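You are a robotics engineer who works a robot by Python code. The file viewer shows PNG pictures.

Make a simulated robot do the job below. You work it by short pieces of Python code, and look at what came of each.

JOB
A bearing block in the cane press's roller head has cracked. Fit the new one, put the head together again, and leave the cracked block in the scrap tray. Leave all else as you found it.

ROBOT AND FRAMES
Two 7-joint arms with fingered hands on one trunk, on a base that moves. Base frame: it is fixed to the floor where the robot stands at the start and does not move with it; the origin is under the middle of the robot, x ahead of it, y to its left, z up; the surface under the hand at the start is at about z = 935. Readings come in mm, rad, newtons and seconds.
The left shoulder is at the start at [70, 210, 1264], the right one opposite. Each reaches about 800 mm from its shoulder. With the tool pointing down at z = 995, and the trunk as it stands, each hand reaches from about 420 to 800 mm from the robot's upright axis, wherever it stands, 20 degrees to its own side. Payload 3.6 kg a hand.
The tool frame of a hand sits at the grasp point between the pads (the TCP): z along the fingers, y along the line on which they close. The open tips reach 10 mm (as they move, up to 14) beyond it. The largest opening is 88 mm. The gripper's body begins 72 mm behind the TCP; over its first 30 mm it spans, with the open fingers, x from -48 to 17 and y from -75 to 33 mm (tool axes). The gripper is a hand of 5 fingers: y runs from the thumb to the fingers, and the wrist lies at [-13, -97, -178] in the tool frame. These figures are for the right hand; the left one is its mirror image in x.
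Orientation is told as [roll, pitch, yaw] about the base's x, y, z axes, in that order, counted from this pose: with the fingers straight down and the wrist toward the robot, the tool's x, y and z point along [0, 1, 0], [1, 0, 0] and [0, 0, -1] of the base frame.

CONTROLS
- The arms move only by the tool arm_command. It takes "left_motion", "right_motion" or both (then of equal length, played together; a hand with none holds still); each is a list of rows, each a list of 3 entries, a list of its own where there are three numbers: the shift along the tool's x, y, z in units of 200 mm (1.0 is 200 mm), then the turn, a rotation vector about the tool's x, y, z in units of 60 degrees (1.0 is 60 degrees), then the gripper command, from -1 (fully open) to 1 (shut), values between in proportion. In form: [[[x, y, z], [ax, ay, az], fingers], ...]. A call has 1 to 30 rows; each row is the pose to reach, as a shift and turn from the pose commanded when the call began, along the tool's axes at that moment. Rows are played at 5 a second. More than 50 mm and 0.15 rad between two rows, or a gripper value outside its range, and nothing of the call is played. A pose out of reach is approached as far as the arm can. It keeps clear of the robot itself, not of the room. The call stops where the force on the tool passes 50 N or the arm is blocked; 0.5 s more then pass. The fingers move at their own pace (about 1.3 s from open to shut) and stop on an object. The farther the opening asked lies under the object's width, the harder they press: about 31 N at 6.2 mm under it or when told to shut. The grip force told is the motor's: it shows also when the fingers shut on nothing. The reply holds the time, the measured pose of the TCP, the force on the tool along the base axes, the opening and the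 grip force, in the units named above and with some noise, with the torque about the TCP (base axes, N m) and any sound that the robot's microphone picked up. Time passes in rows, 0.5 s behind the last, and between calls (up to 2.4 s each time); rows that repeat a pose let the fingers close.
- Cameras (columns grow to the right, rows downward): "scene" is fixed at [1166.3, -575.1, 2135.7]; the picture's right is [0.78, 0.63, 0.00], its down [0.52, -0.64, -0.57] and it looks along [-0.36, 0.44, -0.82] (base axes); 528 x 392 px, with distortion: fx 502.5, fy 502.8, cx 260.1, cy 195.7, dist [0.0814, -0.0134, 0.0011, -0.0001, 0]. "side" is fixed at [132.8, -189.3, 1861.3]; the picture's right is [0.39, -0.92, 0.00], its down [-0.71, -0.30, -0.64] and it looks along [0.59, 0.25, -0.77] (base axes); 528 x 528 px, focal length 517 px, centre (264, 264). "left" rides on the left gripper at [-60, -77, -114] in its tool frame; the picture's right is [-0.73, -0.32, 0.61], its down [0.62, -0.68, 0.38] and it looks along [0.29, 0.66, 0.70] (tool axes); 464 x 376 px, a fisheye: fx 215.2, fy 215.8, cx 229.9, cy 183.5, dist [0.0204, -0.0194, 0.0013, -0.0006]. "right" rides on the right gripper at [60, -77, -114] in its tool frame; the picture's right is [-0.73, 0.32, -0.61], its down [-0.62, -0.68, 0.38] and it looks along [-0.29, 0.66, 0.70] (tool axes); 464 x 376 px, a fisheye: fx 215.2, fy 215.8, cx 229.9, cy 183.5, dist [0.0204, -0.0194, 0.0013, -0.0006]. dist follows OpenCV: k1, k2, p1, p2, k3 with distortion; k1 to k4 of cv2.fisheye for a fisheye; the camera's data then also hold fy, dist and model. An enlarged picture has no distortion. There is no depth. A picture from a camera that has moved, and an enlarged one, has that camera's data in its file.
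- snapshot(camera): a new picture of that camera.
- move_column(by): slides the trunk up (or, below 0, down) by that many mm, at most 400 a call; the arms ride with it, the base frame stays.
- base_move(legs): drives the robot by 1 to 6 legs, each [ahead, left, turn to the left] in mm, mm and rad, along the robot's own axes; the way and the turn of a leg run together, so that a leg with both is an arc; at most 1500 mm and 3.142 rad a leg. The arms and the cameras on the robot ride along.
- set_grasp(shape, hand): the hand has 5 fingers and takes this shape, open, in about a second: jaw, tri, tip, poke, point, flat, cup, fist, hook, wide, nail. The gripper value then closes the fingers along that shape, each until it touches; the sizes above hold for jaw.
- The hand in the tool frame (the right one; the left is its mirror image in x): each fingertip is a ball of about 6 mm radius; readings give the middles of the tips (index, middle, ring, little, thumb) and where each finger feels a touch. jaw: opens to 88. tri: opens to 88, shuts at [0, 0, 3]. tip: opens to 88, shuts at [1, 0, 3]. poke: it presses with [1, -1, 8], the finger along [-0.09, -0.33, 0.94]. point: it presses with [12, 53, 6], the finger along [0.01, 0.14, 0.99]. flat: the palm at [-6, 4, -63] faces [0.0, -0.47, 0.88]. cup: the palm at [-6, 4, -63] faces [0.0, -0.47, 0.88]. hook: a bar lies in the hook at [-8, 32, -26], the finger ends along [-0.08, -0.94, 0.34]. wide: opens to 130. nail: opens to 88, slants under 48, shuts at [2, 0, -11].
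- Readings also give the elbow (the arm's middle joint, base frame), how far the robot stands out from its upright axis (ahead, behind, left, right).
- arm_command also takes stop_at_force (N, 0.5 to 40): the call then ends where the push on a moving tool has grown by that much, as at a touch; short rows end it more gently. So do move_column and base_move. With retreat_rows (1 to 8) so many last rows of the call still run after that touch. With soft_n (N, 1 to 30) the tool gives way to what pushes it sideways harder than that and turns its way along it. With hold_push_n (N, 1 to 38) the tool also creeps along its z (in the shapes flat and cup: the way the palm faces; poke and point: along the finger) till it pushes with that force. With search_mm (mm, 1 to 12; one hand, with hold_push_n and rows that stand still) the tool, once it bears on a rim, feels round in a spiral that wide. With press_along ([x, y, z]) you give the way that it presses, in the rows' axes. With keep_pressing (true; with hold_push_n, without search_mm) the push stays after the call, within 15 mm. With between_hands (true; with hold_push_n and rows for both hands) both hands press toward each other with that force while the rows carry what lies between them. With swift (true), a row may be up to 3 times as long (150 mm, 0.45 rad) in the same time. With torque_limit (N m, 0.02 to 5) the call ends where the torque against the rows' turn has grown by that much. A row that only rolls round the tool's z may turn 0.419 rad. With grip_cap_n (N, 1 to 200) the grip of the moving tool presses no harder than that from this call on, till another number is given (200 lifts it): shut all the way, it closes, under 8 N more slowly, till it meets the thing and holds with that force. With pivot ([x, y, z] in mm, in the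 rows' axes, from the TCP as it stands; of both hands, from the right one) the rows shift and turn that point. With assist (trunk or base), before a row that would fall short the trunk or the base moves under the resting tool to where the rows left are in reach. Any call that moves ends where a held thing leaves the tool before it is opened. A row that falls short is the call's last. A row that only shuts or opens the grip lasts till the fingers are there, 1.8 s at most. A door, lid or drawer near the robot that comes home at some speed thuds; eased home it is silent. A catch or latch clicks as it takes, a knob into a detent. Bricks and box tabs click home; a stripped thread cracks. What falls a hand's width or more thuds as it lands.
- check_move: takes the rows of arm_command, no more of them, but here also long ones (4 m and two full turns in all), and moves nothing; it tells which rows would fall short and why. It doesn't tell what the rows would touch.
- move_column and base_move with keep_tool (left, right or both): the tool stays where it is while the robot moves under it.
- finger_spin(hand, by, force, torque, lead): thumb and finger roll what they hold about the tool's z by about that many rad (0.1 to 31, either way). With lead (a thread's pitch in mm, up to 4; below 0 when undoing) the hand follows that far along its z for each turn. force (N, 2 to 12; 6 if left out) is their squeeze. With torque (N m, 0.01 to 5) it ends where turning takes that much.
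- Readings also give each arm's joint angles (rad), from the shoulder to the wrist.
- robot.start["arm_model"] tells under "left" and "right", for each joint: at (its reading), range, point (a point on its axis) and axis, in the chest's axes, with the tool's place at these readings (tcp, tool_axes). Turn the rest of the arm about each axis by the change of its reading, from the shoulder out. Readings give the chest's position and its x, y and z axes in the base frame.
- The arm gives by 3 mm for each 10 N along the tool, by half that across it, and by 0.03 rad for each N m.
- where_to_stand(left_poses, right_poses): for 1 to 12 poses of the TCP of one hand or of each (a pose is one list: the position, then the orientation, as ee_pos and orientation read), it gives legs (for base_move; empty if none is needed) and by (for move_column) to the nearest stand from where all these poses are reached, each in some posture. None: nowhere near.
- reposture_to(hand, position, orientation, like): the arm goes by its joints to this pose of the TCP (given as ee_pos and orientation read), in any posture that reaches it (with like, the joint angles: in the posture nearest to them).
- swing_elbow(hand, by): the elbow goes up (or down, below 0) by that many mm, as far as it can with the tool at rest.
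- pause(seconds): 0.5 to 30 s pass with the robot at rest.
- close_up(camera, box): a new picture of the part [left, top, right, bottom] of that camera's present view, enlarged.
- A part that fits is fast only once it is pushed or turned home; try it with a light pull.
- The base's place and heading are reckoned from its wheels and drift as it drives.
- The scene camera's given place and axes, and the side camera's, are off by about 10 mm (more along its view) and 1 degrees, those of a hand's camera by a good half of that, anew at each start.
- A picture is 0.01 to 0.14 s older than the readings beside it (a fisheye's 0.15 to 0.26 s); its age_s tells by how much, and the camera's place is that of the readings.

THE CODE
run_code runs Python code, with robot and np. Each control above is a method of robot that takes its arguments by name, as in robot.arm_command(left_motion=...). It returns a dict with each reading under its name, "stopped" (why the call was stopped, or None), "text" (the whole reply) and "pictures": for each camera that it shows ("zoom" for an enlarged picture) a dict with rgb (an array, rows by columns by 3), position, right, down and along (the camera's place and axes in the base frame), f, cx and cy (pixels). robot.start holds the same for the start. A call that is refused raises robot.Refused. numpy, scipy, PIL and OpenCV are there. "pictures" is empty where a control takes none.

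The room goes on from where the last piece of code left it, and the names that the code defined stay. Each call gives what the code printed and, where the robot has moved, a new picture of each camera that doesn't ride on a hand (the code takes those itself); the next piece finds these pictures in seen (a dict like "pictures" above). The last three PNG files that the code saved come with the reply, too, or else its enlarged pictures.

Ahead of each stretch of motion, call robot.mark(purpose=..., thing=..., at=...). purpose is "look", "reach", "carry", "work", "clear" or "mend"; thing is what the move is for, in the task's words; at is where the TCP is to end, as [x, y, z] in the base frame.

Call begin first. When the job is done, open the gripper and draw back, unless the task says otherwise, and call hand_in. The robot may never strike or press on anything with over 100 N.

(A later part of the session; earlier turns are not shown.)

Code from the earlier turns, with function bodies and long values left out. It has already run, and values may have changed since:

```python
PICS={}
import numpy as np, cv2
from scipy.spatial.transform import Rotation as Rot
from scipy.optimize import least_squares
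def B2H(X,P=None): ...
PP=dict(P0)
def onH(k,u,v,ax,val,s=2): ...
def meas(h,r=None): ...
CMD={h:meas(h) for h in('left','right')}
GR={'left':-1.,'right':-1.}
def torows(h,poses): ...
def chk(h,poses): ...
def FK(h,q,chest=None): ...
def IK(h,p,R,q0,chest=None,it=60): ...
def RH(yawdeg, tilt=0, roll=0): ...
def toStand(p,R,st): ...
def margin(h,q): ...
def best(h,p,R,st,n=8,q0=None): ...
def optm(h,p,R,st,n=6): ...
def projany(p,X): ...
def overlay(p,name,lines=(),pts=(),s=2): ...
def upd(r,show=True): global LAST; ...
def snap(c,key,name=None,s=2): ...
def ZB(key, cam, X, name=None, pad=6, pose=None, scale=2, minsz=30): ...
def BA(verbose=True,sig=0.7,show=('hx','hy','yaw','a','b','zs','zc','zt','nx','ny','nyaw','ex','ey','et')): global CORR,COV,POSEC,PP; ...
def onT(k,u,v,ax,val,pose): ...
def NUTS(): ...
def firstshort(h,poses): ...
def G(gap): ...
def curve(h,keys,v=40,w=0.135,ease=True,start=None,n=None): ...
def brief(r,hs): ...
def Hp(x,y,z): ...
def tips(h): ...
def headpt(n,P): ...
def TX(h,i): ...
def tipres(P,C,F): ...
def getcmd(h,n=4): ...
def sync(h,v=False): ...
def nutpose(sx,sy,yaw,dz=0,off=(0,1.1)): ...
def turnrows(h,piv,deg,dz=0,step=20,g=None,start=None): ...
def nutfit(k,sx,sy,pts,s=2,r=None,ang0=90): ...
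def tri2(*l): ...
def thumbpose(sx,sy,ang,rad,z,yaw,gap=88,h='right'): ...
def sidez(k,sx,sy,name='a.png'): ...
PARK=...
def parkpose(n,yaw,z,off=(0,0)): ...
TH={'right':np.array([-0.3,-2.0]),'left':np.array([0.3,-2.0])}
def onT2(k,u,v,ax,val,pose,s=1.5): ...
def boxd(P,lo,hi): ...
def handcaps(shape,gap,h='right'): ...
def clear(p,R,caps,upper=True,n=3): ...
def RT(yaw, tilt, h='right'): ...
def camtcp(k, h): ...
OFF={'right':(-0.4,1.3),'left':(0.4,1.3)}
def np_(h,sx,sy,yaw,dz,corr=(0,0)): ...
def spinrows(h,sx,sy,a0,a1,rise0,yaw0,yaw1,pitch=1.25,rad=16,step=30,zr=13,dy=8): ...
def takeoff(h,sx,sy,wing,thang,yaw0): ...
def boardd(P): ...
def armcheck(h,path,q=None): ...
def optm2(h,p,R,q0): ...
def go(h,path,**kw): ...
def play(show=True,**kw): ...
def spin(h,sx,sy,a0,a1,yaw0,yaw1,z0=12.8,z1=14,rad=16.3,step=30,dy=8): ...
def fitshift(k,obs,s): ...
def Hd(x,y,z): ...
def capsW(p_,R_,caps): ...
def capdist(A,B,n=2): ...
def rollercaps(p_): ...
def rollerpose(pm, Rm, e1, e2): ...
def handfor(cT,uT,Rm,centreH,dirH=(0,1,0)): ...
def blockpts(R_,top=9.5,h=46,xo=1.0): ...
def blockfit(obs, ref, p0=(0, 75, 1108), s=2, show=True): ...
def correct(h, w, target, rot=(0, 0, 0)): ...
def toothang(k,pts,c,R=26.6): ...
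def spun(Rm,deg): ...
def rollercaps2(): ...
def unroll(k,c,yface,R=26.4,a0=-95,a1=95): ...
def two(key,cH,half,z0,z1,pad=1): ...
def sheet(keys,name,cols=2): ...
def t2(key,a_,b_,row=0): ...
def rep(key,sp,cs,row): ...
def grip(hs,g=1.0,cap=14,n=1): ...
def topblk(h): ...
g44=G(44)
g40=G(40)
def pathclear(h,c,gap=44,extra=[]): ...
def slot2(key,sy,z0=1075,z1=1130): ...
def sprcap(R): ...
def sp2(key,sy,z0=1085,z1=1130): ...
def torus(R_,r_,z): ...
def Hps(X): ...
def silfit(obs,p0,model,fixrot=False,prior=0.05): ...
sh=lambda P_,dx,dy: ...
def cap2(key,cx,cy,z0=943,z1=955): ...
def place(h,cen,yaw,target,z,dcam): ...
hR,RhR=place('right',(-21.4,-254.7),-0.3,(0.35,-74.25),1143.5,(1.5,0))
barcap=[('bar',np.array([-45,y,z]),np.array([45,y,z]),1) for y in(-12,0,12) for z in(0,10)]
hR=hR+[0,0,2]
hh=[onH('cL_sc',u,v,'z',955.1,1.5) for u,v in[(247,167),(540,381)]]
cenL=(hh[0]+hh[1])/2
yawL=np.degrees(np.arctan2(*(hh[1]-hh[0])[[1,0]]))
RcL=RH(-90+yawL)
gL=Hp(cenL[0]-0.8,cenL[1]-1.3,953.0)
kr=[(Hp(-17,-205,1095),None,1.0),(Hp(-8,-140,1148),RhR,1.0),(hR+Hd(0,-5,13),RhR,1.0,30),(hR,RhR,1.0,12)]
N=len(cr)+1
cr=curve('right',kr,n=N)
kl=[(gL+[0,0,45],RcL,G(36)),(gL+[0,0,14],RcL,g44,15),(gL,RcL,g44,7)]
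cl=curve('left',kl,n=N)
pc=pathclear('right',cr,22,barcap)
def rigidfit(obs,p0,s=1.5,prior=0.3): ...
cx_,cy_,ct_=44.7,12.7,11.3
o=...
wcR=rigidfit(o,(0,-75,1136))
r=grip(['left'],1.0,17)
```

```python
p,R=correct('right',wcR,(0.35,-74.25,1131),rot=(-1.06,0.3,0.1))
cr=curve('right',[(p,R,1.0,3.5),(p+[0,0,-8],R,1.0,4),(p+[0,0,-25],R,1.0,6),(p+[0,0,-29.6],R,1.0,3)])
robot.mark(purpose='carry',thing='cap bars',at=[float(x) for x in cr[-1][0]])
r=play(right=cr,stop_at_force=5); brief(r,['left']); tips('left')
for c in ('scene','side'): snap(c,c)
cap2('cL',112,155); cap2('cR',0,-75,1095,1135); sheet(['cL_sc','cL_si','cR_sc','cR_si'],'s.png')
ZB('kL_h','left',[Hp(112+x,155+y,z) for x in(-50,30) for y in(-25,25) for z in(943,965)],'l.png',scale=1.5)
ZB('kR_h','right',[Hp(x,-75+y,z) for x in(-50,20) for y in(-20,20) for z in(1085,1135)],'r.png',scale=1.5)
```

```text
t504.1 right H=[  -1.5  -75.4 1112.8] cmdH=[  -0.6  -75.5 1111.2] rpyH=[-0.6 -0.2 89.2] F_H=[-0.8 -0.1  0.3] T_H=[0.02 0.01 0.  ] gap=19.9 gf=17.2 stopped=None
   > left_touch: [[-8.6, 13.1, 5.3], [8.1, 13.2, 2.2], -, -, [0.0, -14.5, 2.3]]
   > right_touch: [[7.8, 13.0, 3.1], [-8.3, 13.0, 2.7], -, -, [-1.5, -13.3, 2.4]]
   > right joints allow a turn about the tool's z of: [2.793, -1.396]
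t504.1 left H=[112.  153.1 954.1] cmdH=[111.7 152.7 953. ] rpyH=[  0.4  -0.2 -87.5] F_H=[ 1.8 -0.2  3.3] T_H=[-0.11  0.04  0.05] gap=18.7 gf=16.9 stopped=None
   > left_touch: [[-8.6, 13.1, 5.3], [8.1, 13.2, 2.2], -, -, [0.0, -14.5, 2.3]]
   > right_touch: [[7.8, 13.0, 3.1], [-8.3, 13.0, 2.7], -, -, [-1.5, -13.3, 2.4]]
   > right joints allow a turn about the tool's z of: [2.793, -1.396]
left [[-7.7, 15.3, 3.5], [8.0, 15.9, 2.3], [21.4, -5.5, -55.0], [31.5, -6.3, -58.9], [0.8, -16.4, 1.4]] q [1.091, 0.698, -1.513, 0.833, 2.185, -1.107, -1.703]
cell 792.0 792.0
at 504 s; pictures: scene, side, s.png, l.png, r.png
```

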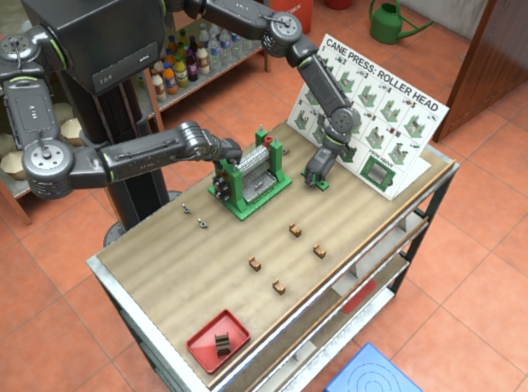

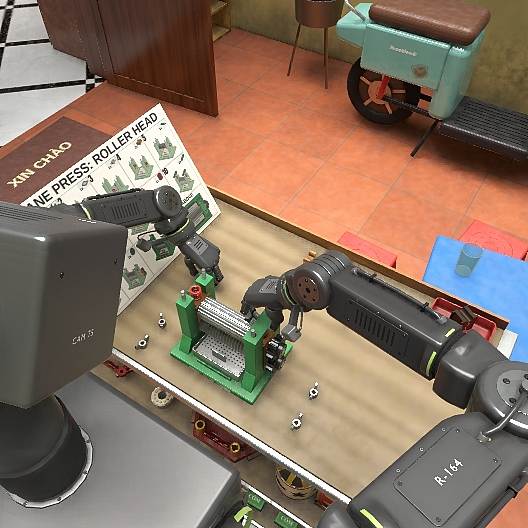

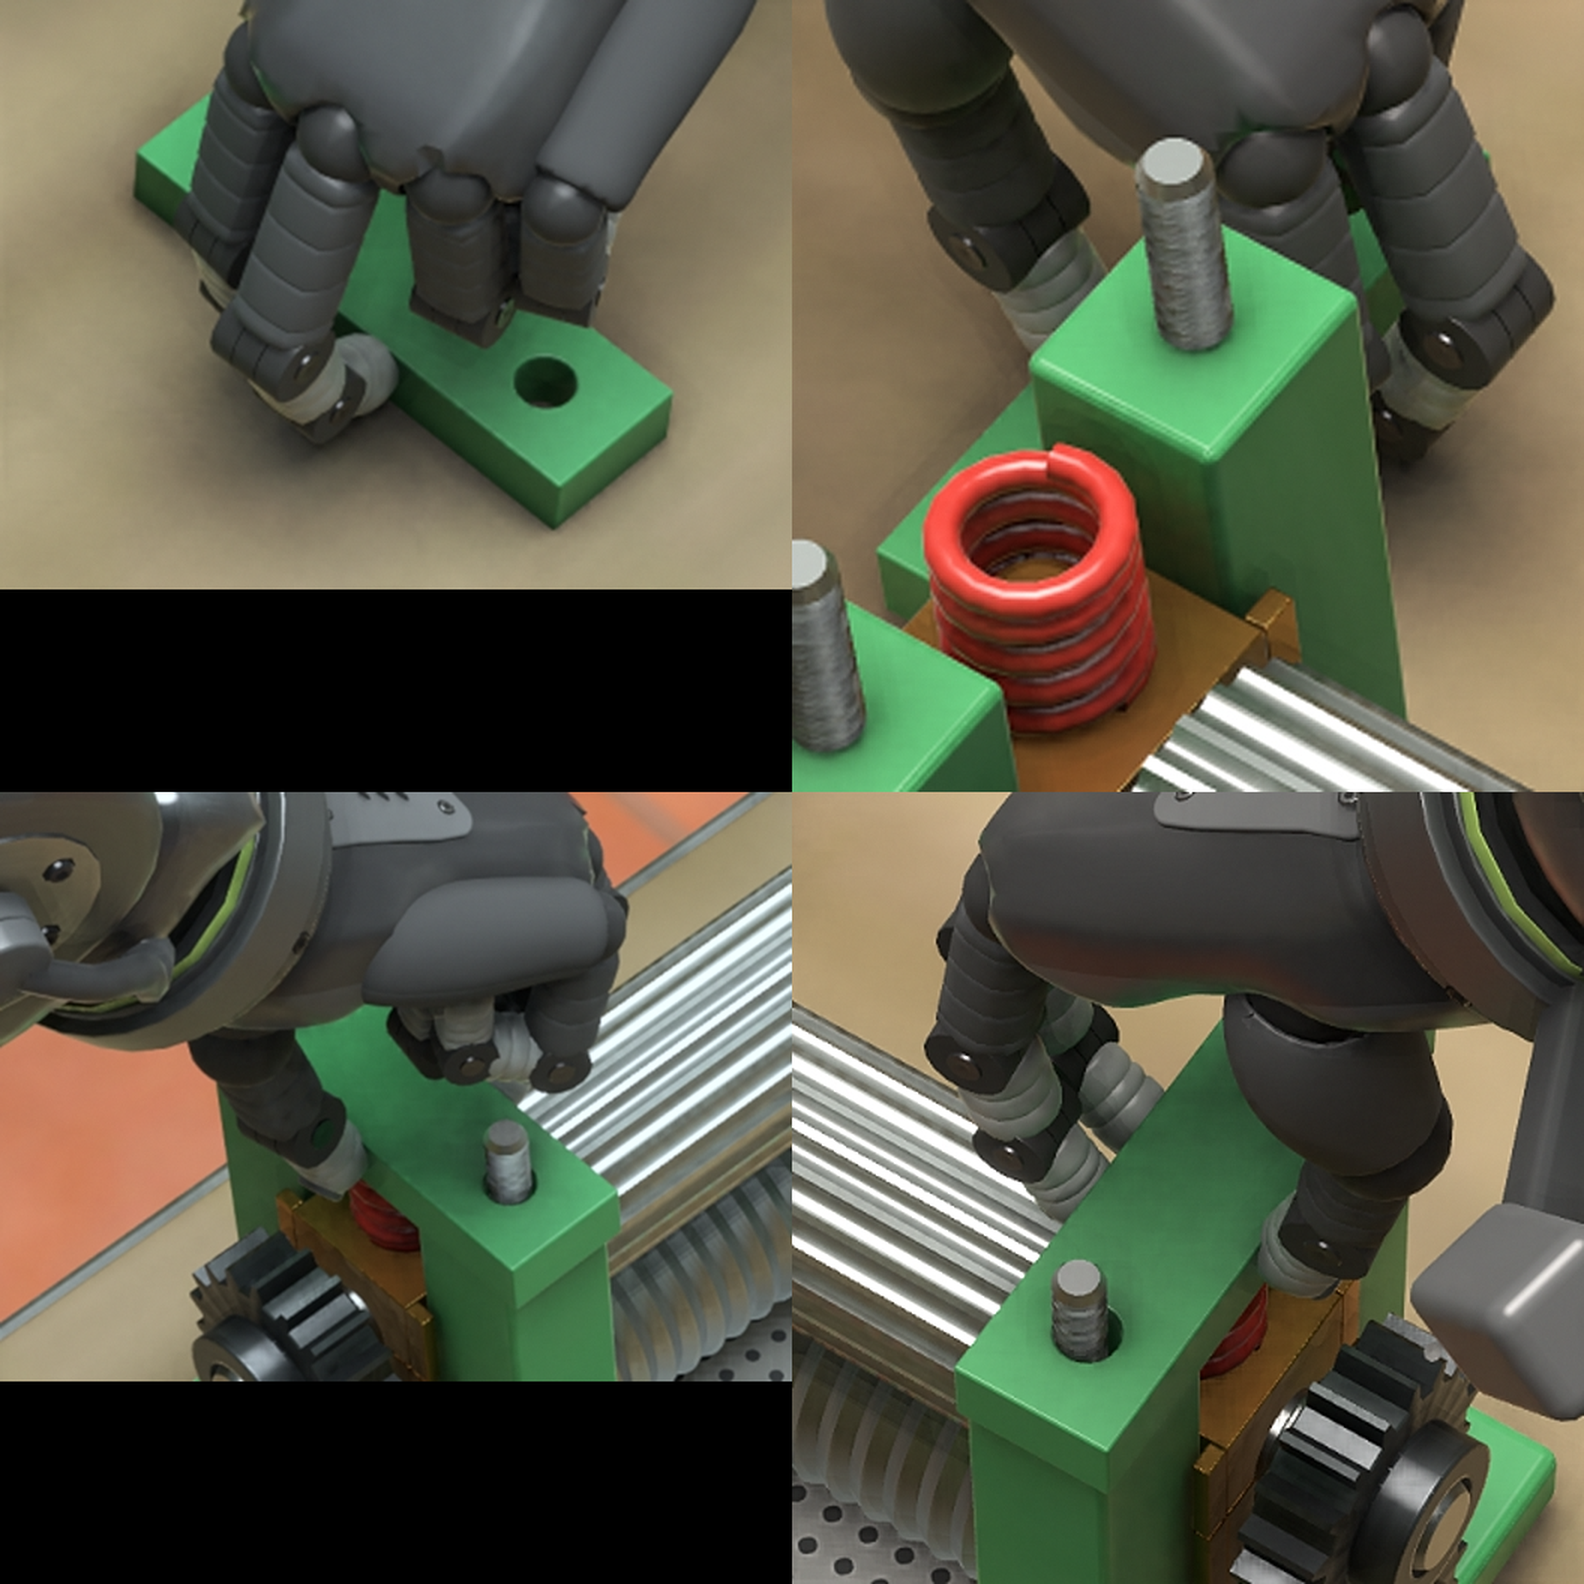

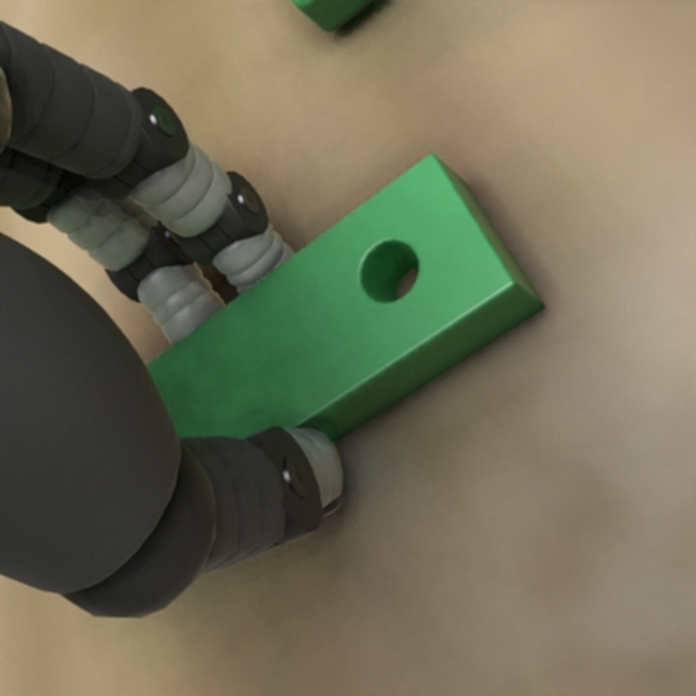

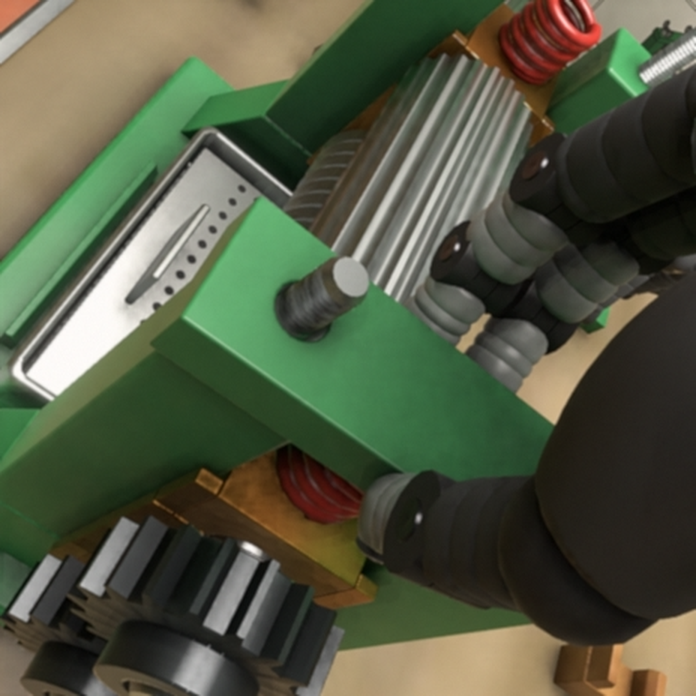

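```python
cLm=[onH('cL_sc',u,v,'z',955.1,1.5) for u,v in[(137,153),(557,485),(672,392),(546,381)]]; print(np.round(cLm,1))
yawL=np.degrees(np.arctan2(*(cLm[1]-cLm[0])[[1,0]])); cenL=(cLm[0]+cLm[2])/2; print(yawL,cenL)
two('nNR',(-60,-185),16,943,963); two('nFR',(10,-185),16,943,963)
sheet(['nNR_sc','nNR_si','nFR_sc','nFR_si'],'s.png')
two('nNL',(-85,160),16,943,963); two('nFL',(-25,160),16,943,963)
sheet(['nNL_sc','nNL_si','nFL_sc','nFL_si'],'t.png')
print(OFF,PARK,TH,PP)
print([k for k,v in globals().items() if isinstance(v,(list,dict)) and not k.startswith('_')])
```

```text
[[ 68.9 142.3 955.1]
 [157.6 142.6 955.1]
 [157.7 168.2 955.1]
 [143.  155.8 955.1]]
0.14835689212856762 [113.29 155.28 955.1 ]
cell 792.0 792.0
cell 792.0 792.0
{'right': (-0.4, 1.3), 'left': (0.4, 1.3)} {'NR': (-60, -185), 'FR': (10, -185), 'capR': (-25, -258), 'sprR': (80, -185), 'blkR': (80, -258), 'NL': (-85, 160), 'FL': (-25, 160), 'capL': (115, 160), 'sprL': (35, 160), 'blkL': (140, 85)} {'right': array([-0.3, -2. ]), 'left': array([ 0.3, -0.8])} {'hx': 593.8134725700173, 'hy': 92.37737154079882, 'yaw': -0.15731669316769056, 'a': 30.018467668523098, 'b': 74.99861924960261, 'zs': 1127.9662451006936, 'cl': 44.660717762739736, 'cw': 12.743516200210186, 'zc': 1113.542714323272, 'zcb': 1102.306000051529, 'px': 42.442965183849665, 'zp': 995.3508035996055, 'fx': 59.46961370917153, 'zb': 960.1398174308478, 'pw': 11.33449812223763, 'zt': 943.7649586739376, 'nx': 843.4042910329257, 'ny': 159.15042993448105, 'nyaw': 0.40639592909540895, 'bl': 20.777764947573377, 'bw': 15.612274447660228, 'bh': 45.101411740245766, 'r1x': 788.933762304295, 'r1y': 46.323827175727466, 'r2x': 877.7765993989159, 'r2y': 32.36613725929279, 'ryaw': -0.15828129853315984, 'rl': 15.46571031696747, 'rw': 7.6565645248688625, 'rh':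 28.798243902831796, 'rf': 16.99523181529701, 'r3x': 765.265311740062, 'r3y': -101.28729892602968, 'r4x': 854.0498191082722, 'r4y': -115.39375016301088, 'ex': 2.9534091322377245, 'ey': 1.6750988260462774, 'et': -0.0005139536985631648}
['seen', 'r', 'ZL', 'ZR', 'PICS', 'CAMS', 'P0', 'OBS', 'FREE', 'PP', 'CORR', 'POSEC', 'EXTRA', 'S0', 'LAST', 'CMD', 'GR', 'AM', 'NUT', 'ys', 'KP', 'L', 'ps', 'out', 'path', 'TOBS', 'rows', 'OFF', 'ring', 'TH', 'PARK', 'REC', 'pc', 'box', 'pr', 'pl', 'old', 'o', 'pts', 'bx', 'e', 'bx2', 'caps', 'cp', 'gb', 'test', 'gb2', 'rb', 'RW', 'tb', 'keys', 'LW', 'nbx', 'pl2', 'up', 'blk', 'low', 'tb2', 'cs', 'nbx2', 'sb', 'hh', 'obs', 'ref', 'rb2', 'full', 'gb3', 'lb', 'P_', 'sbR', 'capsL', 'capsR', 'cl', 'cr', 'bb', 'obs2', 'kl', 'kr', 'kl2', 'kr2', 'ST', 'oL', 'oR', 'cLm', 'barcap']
at 504 s; pictures: s.png, t.png
```

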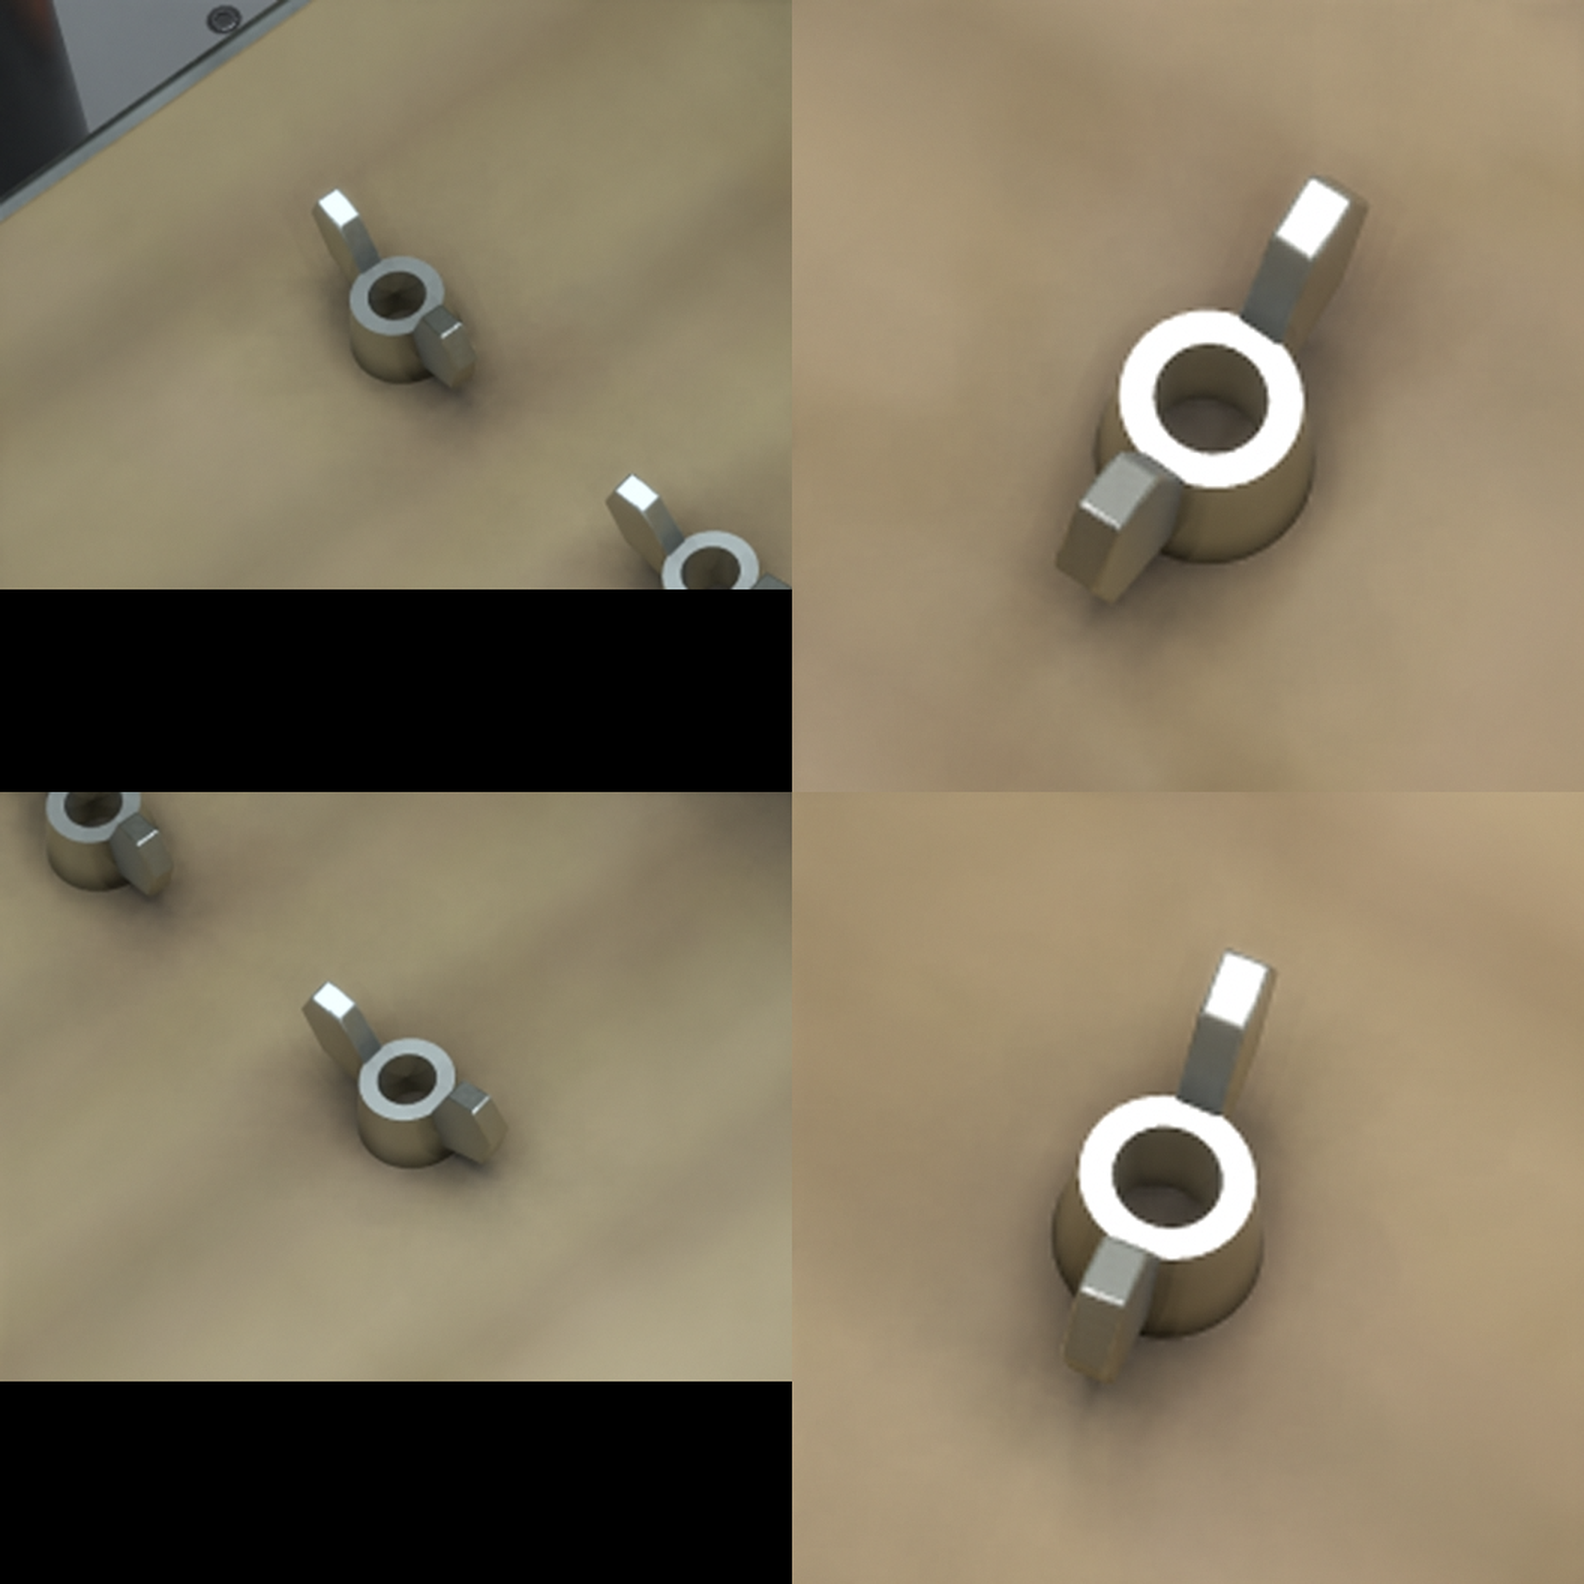

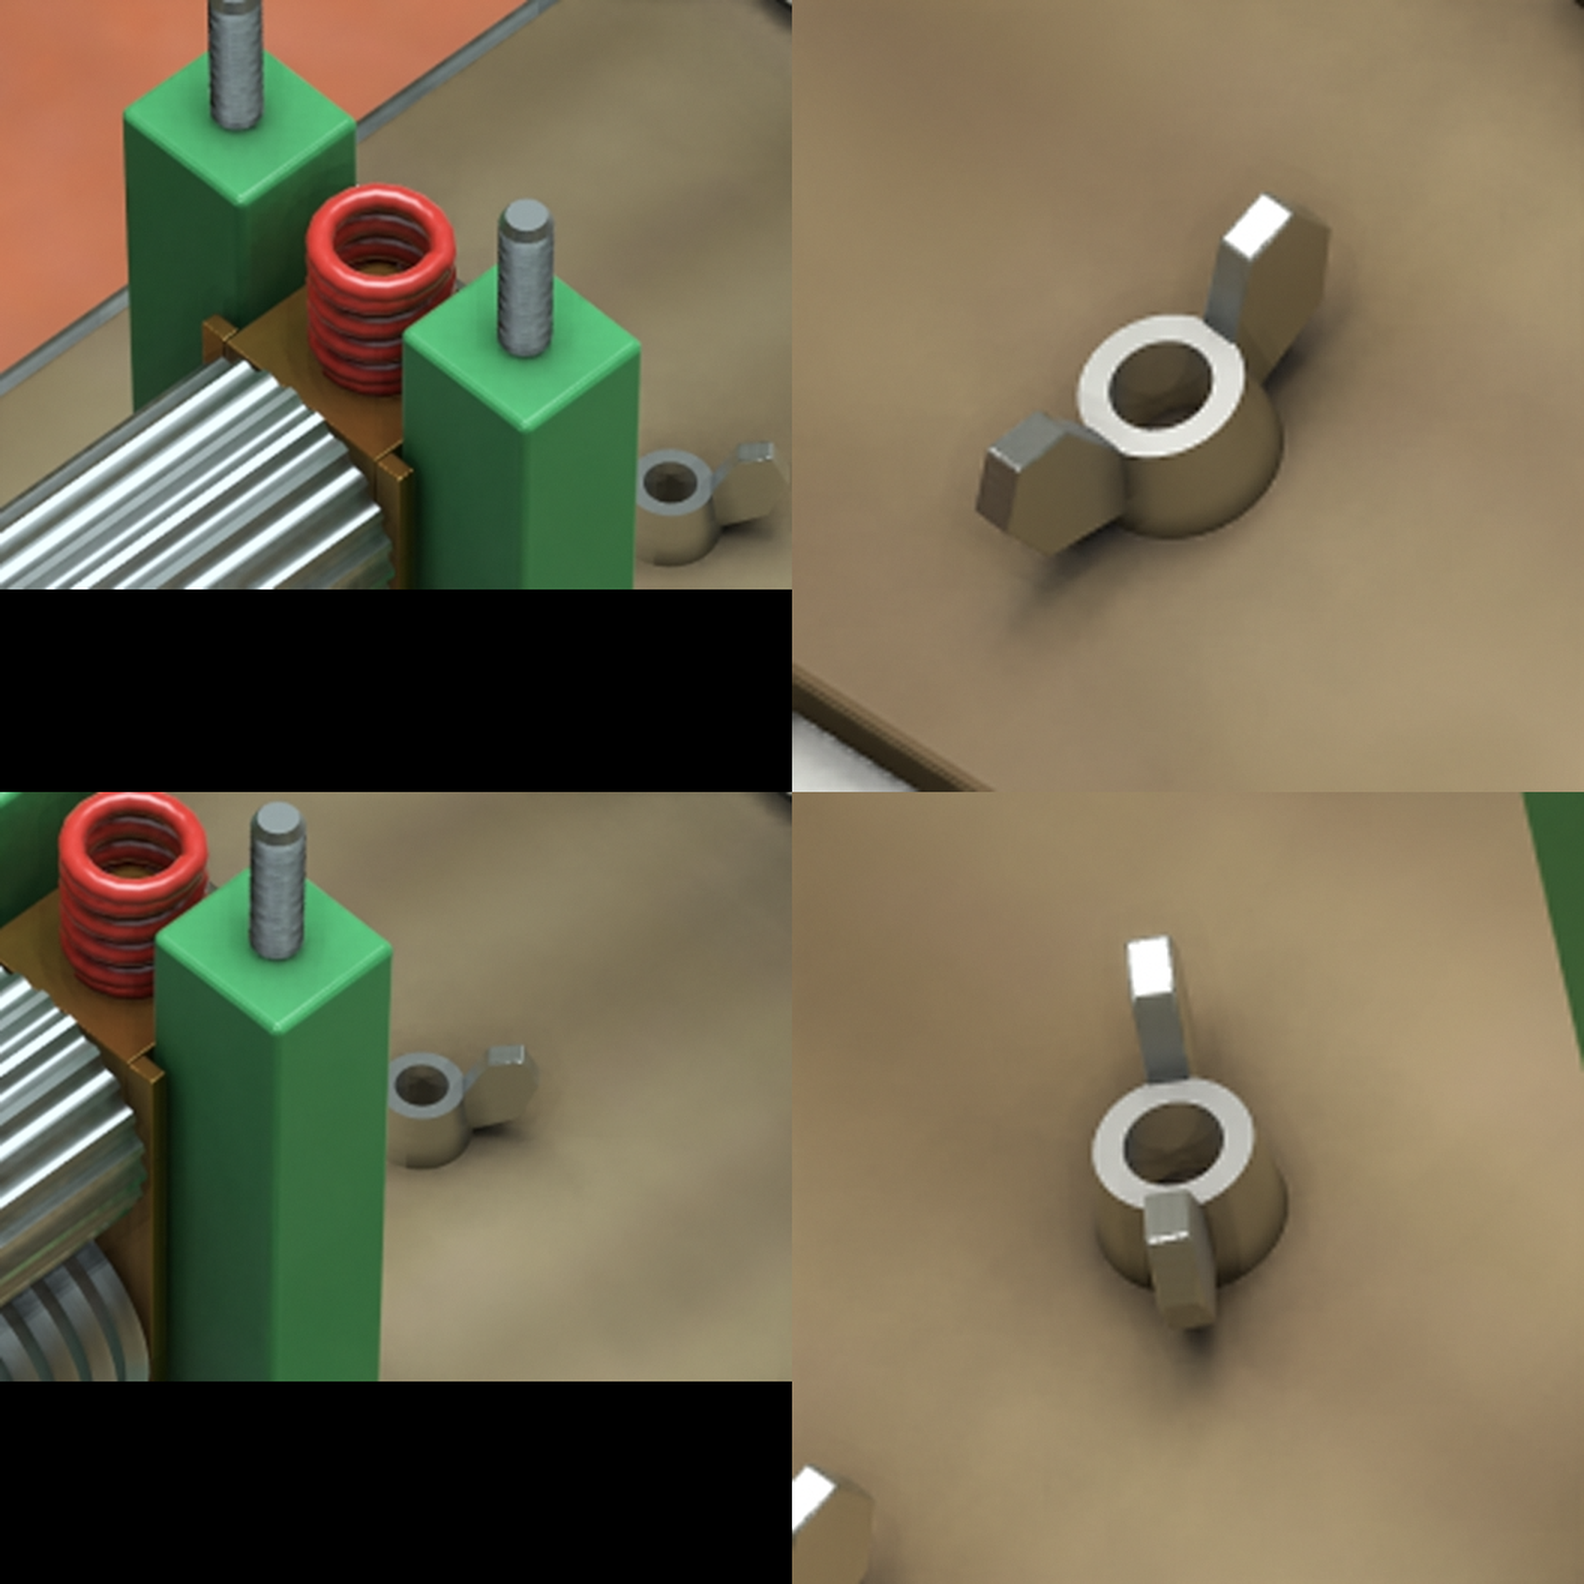

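```python
NT={}
def wingang(k,p1,p2,z,s=1.5):
    A_=onH(k,*p1,'z',z,s); B_=onH(k,*p2,'z',z,s); d_=A_-B_; return round(np.degrees(np.arctan2(d_[1],d_[0])),1),((A_+B_)/2).round(1),round(np.hypot(*d_[:2])/2,1)
c_=t2('nNR',(397,295),(1211,398))[0]; NT['NR']=(c_,wingang('nNR_si',(1313-792,216),(1120-792,490),c_[2]+8.3))
c_=t2('nFR',(407,1079),(1167,1177),1)[0]; NT['FR']=(c_,wingang('nFR_si',(1235-792,987-792),(1111-792,1272-792),c_[2]+8.3))
c_=t2('nFL',(422,1085),(1173,1142),1)[0]; NT['FL']=(c_,wingang('nFL_si',(1150-792,965-792),(1167-792,1215-792),c_[2]+8.3))
c_=onH('nNL_si',1161-792,385,'z',c_[2],1.5); NT['NL']=(c_,wingang('nNL_si',(1257-792,225),(1026-792,441),c_[2]+8.3))
for k,v in NT.items(): print(k,v)
sync('left',True); sync('right',True)
```

```text
NR (array([ -60.12, -186.38,  953.66]), (-2.8, array([ -60. , -186.4,  962. ]), 13.3))
FR (array([   9.6 , -183.15,  953.65]), (8.0, array([   9.6, -183. ,  962. ]), 13.4))
FL (array([-23.56, 163.05, 954.15]), (43.3, array([-23.5, 163.2, 962.4]), 13.3))
NL (array([-85.31, 162.68, 954.15]), (-4.7, array([-85.3, 162.8, 962.4]), 13.3))
sync left cmd-est [112.  152.7 952.9] mine [111.7 152.7 953. ] meas [112.  153.1 954.1]
sync right cmd-est [  -0.5  -75.4 1111. ] mine [  -0.6  -75.5 1111.2] meas [  -1.5  -75.4 1112.8]
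at 504 s; pictures: scene, side
```

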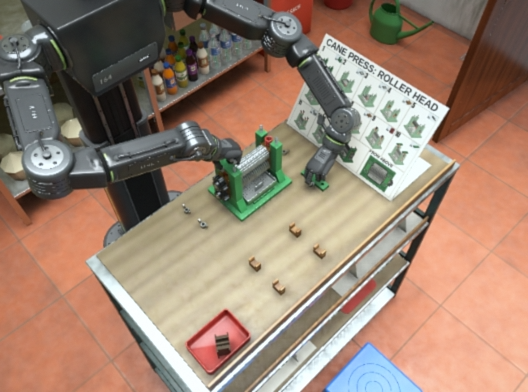

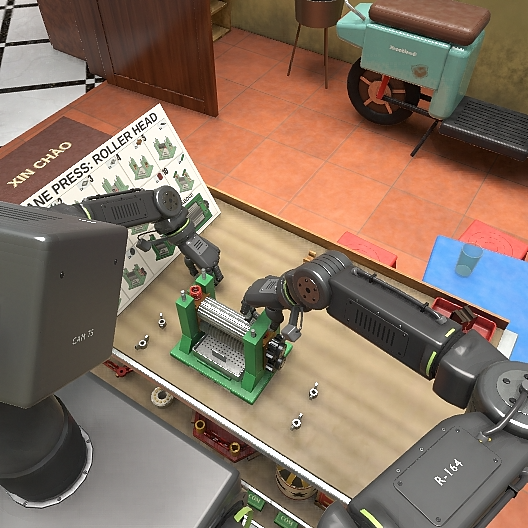

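```python
def nutpick(h,n,z=954.3):
    c_,(w_,_,_)=NT[n]; yaw=w_+(90 if h=='right' else -90); R=RH(yaw); d_=(1.5,1.0) if h=='right' else (0.3,1.0)
    return Hp(c_[0]-d_[0],c_[1]-d_[1],z)-R@np.array([OFF[h][0],0.6,0]),R
gR,RnR=nutpick('right','NR'); g36=G(36)
pL0,RL0=CMD['left']; pR0,RR0=CMD['right']
hL,RhL=place('left',cenL,yawL,(0.45,75.55),1145,(0,0.4))
kl=[(pL0+[0,0,25],None,1.0,10),(Hp(98,150,1060),None,1.0,32),(Hp(52,118,1148),RhL,1.0,32),(hL+Hd(4,3,13),RhL,1.0,30),(hL,RhL,1.0,12)]
st_r=(pR0,RR0,g40)
kr=[(pR0+[0,0,22],None,g40,20),(Hp(-6,-95,1152),RnR,g40),(Hp(-42,-170,1122),RnR,g36),(gR+[0,0,75],RnR,g36),(gR+[0,0,14],RnR,g36,30),(gR,RnR,g36,8)]
N=max(len(curve('left',kl)),len(curve('right',kr,start=st_r)))
cl=curve('left',kl,n=N); cr=curve('right',kr,n=N,start=st_r)
pc=pathclear('left',cl,22,barcap),pathclear('right',cr,40); print(N,pc,B2H(hL))
assert min(x[1] for x in pc[0][1:]+pc[1][1:-3])>4 and firstshort('left',cl)[0] is None and firstshort('right',cr)[0] is None
robot.mark(purpose='clear',thing='right cap bar',at=[float(x) for x in pR0+[0,0,40]])
r=grip(['right'],g40,200)
robot.mark(purpose='carry',thing='left cap bar (right hand reaches for a wing nut)',at=[float(x) for x in Hp(0,75,1113)])
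r=play(left=cl,right=cr); tips('left'); tips('right')
for c in ('scene','side'): snap(c,c)
cap2('cL',0,75,1105,1146); two('nNR',(-60,-185),20,943,975); sheet(['cL_sc','cL_si','nNR_sc','nNR_si'],'s.png')
ZB('kL_h','left',[Hp(x,75+y,z) for x in(-50,20) for y in(-20,20) for z in(1100,1148)],'l.png',scale=1.5)
ZB('kR_h','right',[Hp(-60+x,-186+y,z) for x in(-22,22) for y in(-25,25) for z in(943,968)],'r.png',scale=1.5)
```

```text
13 ([('bar-table', -0.1), ('bar-table', 8.9), ('bar-table', 22.6), ('bar-base', 46.4), ('bar-post', 52.2), ('index2-post', 48.0), ('index2-post', 41.0), ('bar-post', 34.9), ('index-stud', 26.8), ('index-stud', 17.5), ('bar-stud', 18.3), ('bar-stud', 13.3), ('bar-stud', 5.9)], [('ring-stud', 12.1), ('mid-stud', 23.5), ('index-stud', 17.1), ('index-stud', 31.0), ('mid-gear', 45.8), ('mid-gear', 41.4), ('mid-gear', 39.2), ('mid-gear', 39.6), ('mid-lowgear', 40.5), ('index-table', 22.0), ('index-table', 9.6), ('index-table', 2.4), ('index-table', 1.3)]) [  -0.87   73.36 1145.  ]
t506.0 right H=[  -1.6  -75.3 1110.9] cmdH=[  -0.5  -75.4 1111. ] rpyH=[-0.6 -0.2 89.2] F_H=[-0.4  0.1  1. ] T_H=[ 0.    0.   -0.04] gap=39.7 gf=0.1 stopped=None
   > left_mean force: [1.01, -0.95, 3.07]
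   > left_touch: [[-7.6, 13.7, 4.3], [8.0, 13.3, 2.1], -, -, [0.0, -13.8, 1.4]]
   > right_mean force: [-0.03, -0.2, 0.38]
   > right joints allow a turn about the tool's z of: [2.793, -1.396]
t509.2 left H=[  -0.7   74.1 1145.7] cmdH=[  -0.9   73.4 1145. ] rpyH=[  0.3   0.  -87.5] F_H=[ 0.1  0.7 -1.9] T_H=[0.01 0.02 0.04] gap=18.5 gf=17.4 stopped=None
t509.2 right H=[ -62.6 -187.9  954.2] cmdH=[ -62.  -188.   954.3] rpyH=[ 0.1  0.2 87.3] F_H=[-0.   0.8 -0.7] T_H=[ 0.01 -0.01  0.  ] gap=36.0 gf=0.1 stopped=None
   > left_touch: [[-7.8, 11.9, 3.6], [7.4, 11.7, 2.2], -, -, [0.1, -14.0, 1.8]]
   > left joints allow a turn about the tool's z of: [1.396, -3.491]
   > right joints allow a turn about the tool's z of: [0.0, -3.142]
left [[-7.7, 15.3, 3.5], [8.0, 15.9, 2.3], [21.4, -4.4, -55.4], [30.1, -4.6, -59.0], [-0.5, -17.6, 1.7]] q [1.403, 1.145, -1.525, 1.923, 1.951, -1.038, -0.897]
right [[7.0, 24.1, 2.4], [-7.5, 23.8, 3.1], [-20.5, -6.4, -45.2], [-31.5, -7.0, -51.8], [-0.1, -24.7, 3.7]] q [1.159, 0.756, -1.873, 1.868, 1.372, -0.524, -0.468]
cell 792.0 792.0
at 509 s; pictures: scene, side, s.png, l.png, r.png
```

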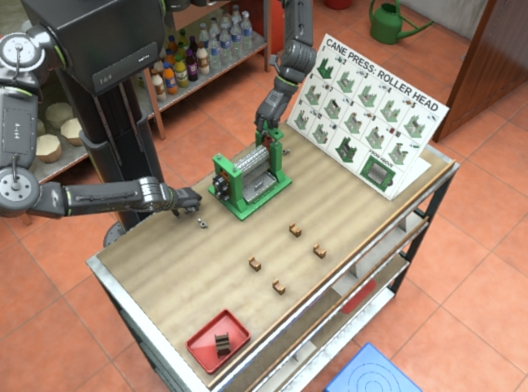

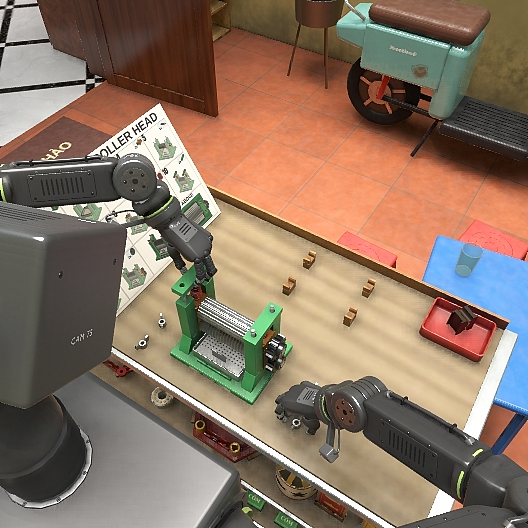

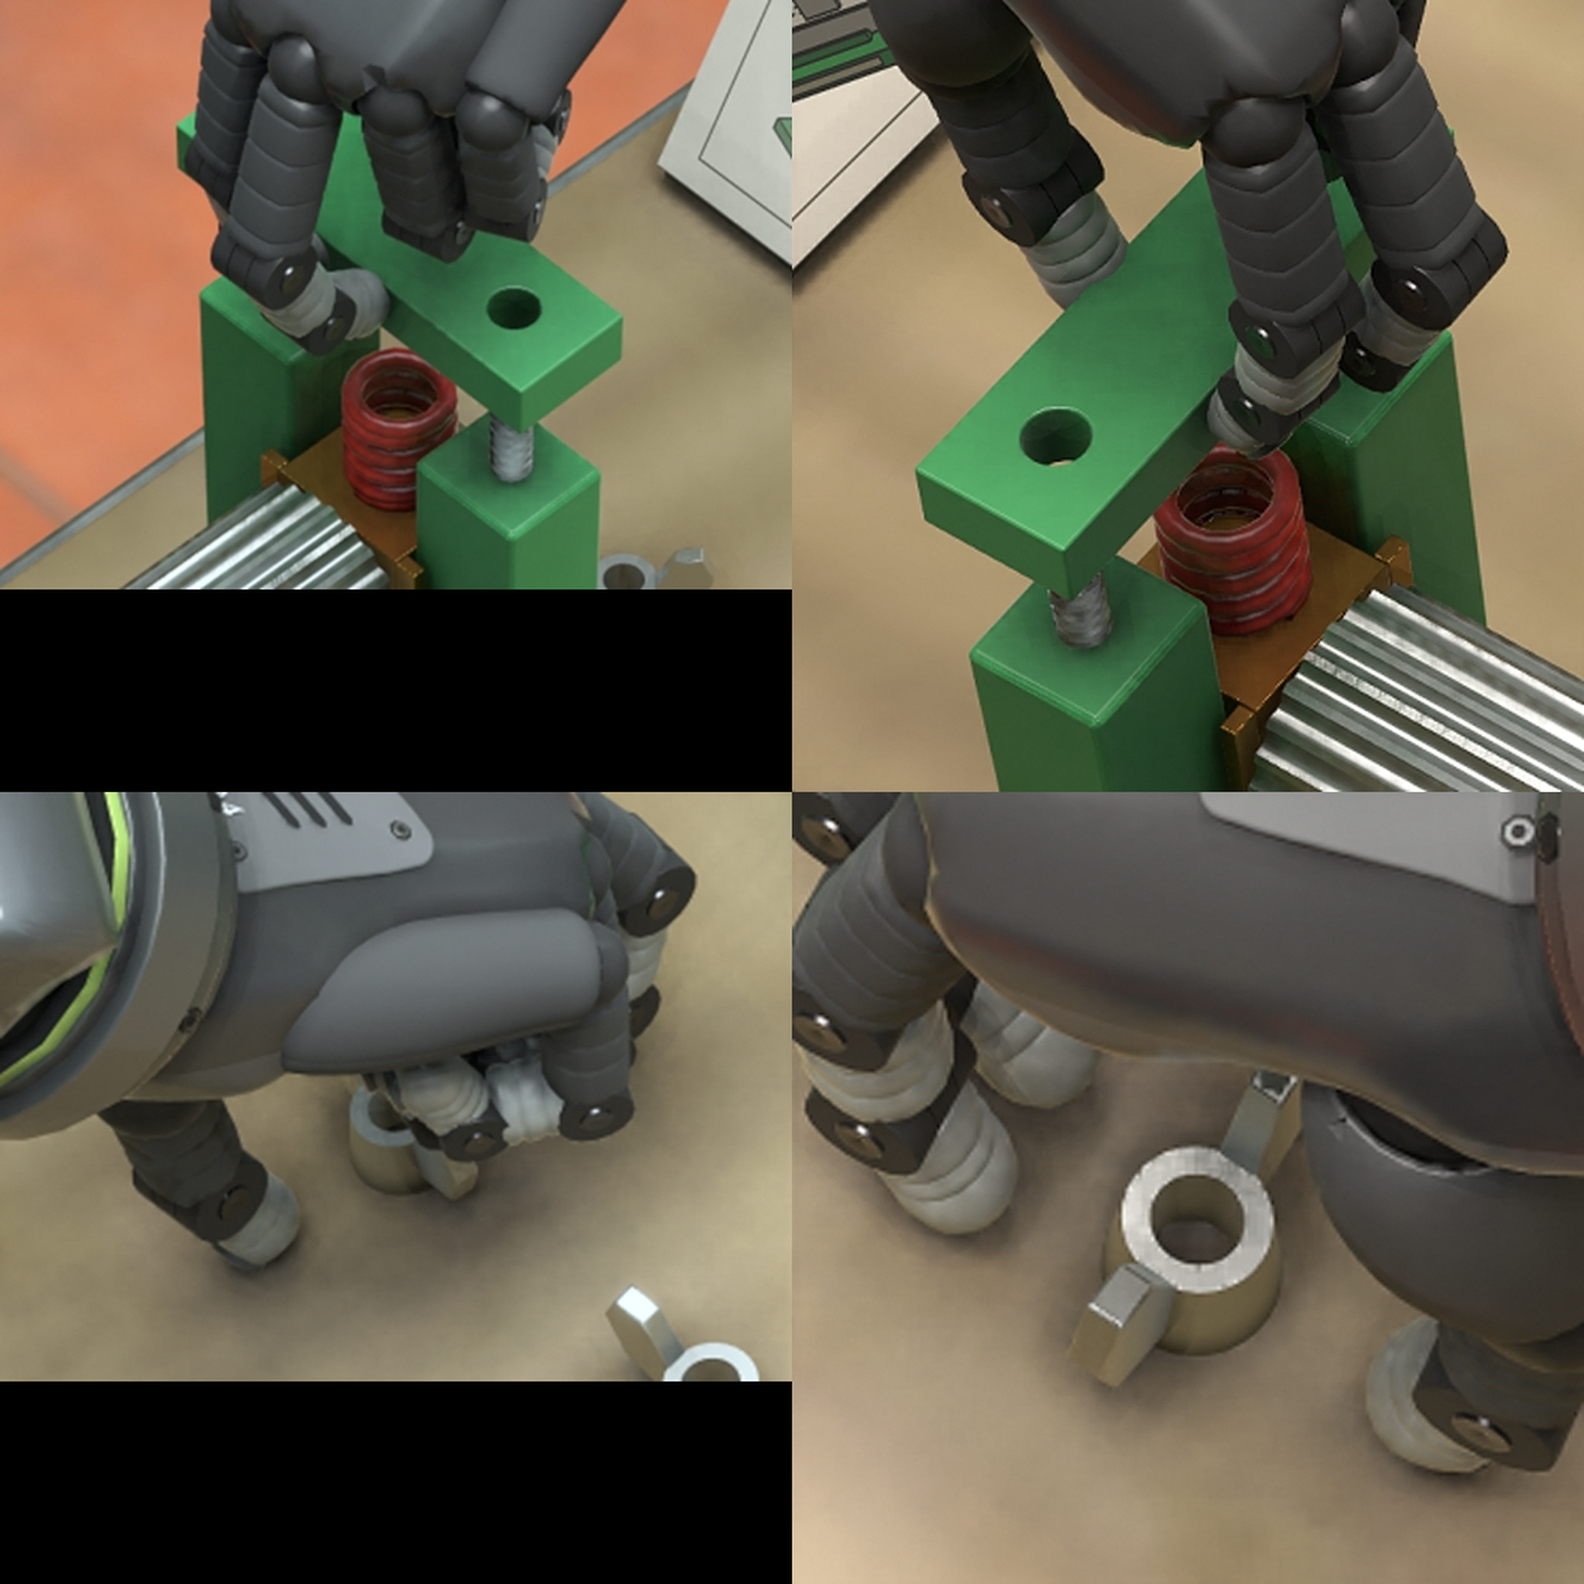

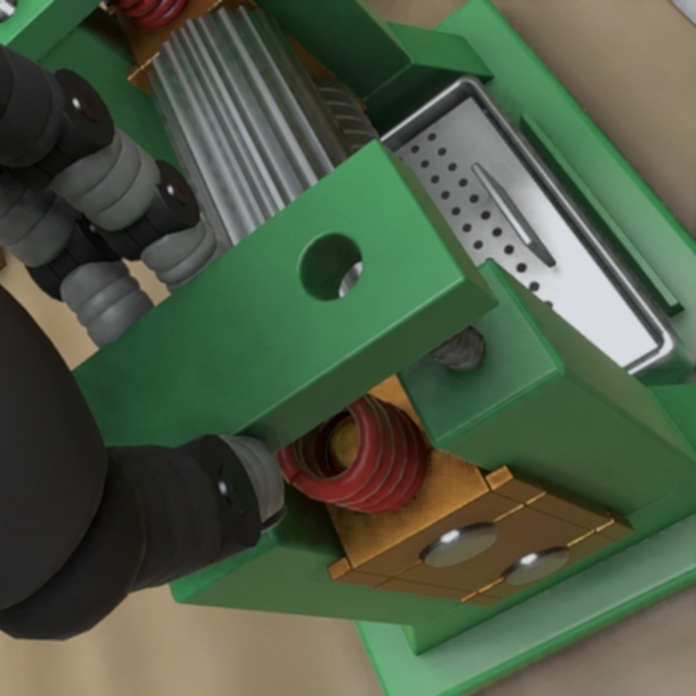

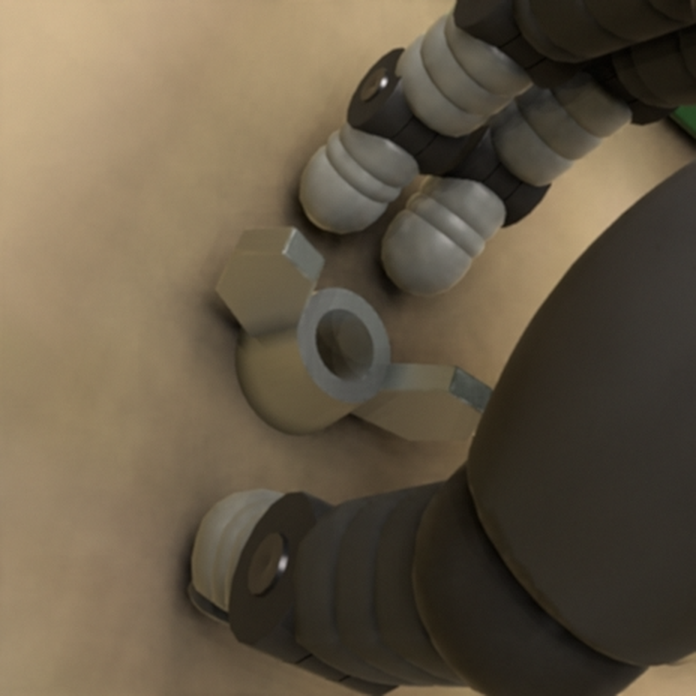

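```python
o=[('cL_sc',(30,0,ct_),513,307),('cL_sc',(cx_,cy_,ct_),622,317),('cL_sc',(cx_,-cy_,ct_),521,392),('cL_sc',(cx_,cy_,0),621,357),('cL_sc',(cx_,-cy_,0),521,431),('cL_sc',(-cx_,-cy_,ct_),177,124),('cL_sc',(-cx_,-cy_,0),178,163),
('cL_si',(-30,0,ct_),1056-792,436),('cL_si',(-cx_,cy_,ct_),916-792,470),('cL_si',(-cx_,-cy_,ct_),1063-792,551),('cL_si',(-cx_,cy_,0),923-792,519),('cL_si',(-cx_,-cy_,0),1069-792,601)]
wcL=rigidfit(o,(0,75,1136))
p,R=correct('left',wcL,(0.45,75.55,1131),rot=(wcL[3],wcL[4]*.4,0.1))
print(B2H(p))
cl=curve('left',[(p,R,1.0,3.5),(p+[0,0,-8],R,1.0,4),(p+[0,0,-25],R,1.0,6),(p+[0,0,-29.4],R,1.0,3)])
gR=gR+[0,0,-0.7]
cr=curve('right',[(gR,RnR,G(24))],n=len(cl))
assert np.linalg.norm(p-CMD['left'][0])<8
r=play(left=cl,right=cr,stop_at_force=5); tips('right')
for c in ('scene','side'): snap(c,c)
cap2('cL',0,75,1095,1135); two('nNR',(-60,-185),20,943,975); sheet(['cL_sc','cL_si','nNR_sc','nNR_si'],'s.png')
```

```text
pos [   0.71   75.09 1134.64] rot [1.28 1.07 0.56] res [1. 2. 0. 0. 2. 1. 2. 2. 1. 1. 1. 1.]
[  -1.26   73.84 1141.35]
t511.8 left H=[  -0.4   73.4 1113.9] cmdH=[  -1.3   73.8 1111.9] rpyH=[  1.   -0.1 -88.1] F_H=[-0.1 -0.2  0.2] T_H=[ 0.01 -0.01  0.01] gap=18.6 gf=17.3 stopped=None
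t511.8 right H=[ -62.3 -188.1  954.1] cmdH=[ -62.  -188.   953.6] rpyH=[ 0.1  0.2 87.3] F_H=[-0.6  0.   0.3] T_H=[ 0.01  0.03 -0.01] gap=26.5 gf=0.0 stopped=None
   > left_touch: [[-7.9, 12.5, 4.8], [8.6, 12.1, 2.2], -, -, [-0.8, -12.9, 1.9]]
   > left joints allow a turn about the tool's z of: [1.745, -1.745]
   > right joints allow a turn about the tool's z of: [0.0, -3.142]
right [[6.6, 17.5, 3.4], [-6.2, 17.5, 2.5], [-20.5, -6.4, -45.2], [-30.2, -7.1, -52.0], [-0.2, -18.5, 2.5]] q [1.178, 0.752, -1.894, 1.868, 1.379, -0.511, -0.464]
cell 792.0 792.0
at 512 s; pictures: scene, side, s.png
```

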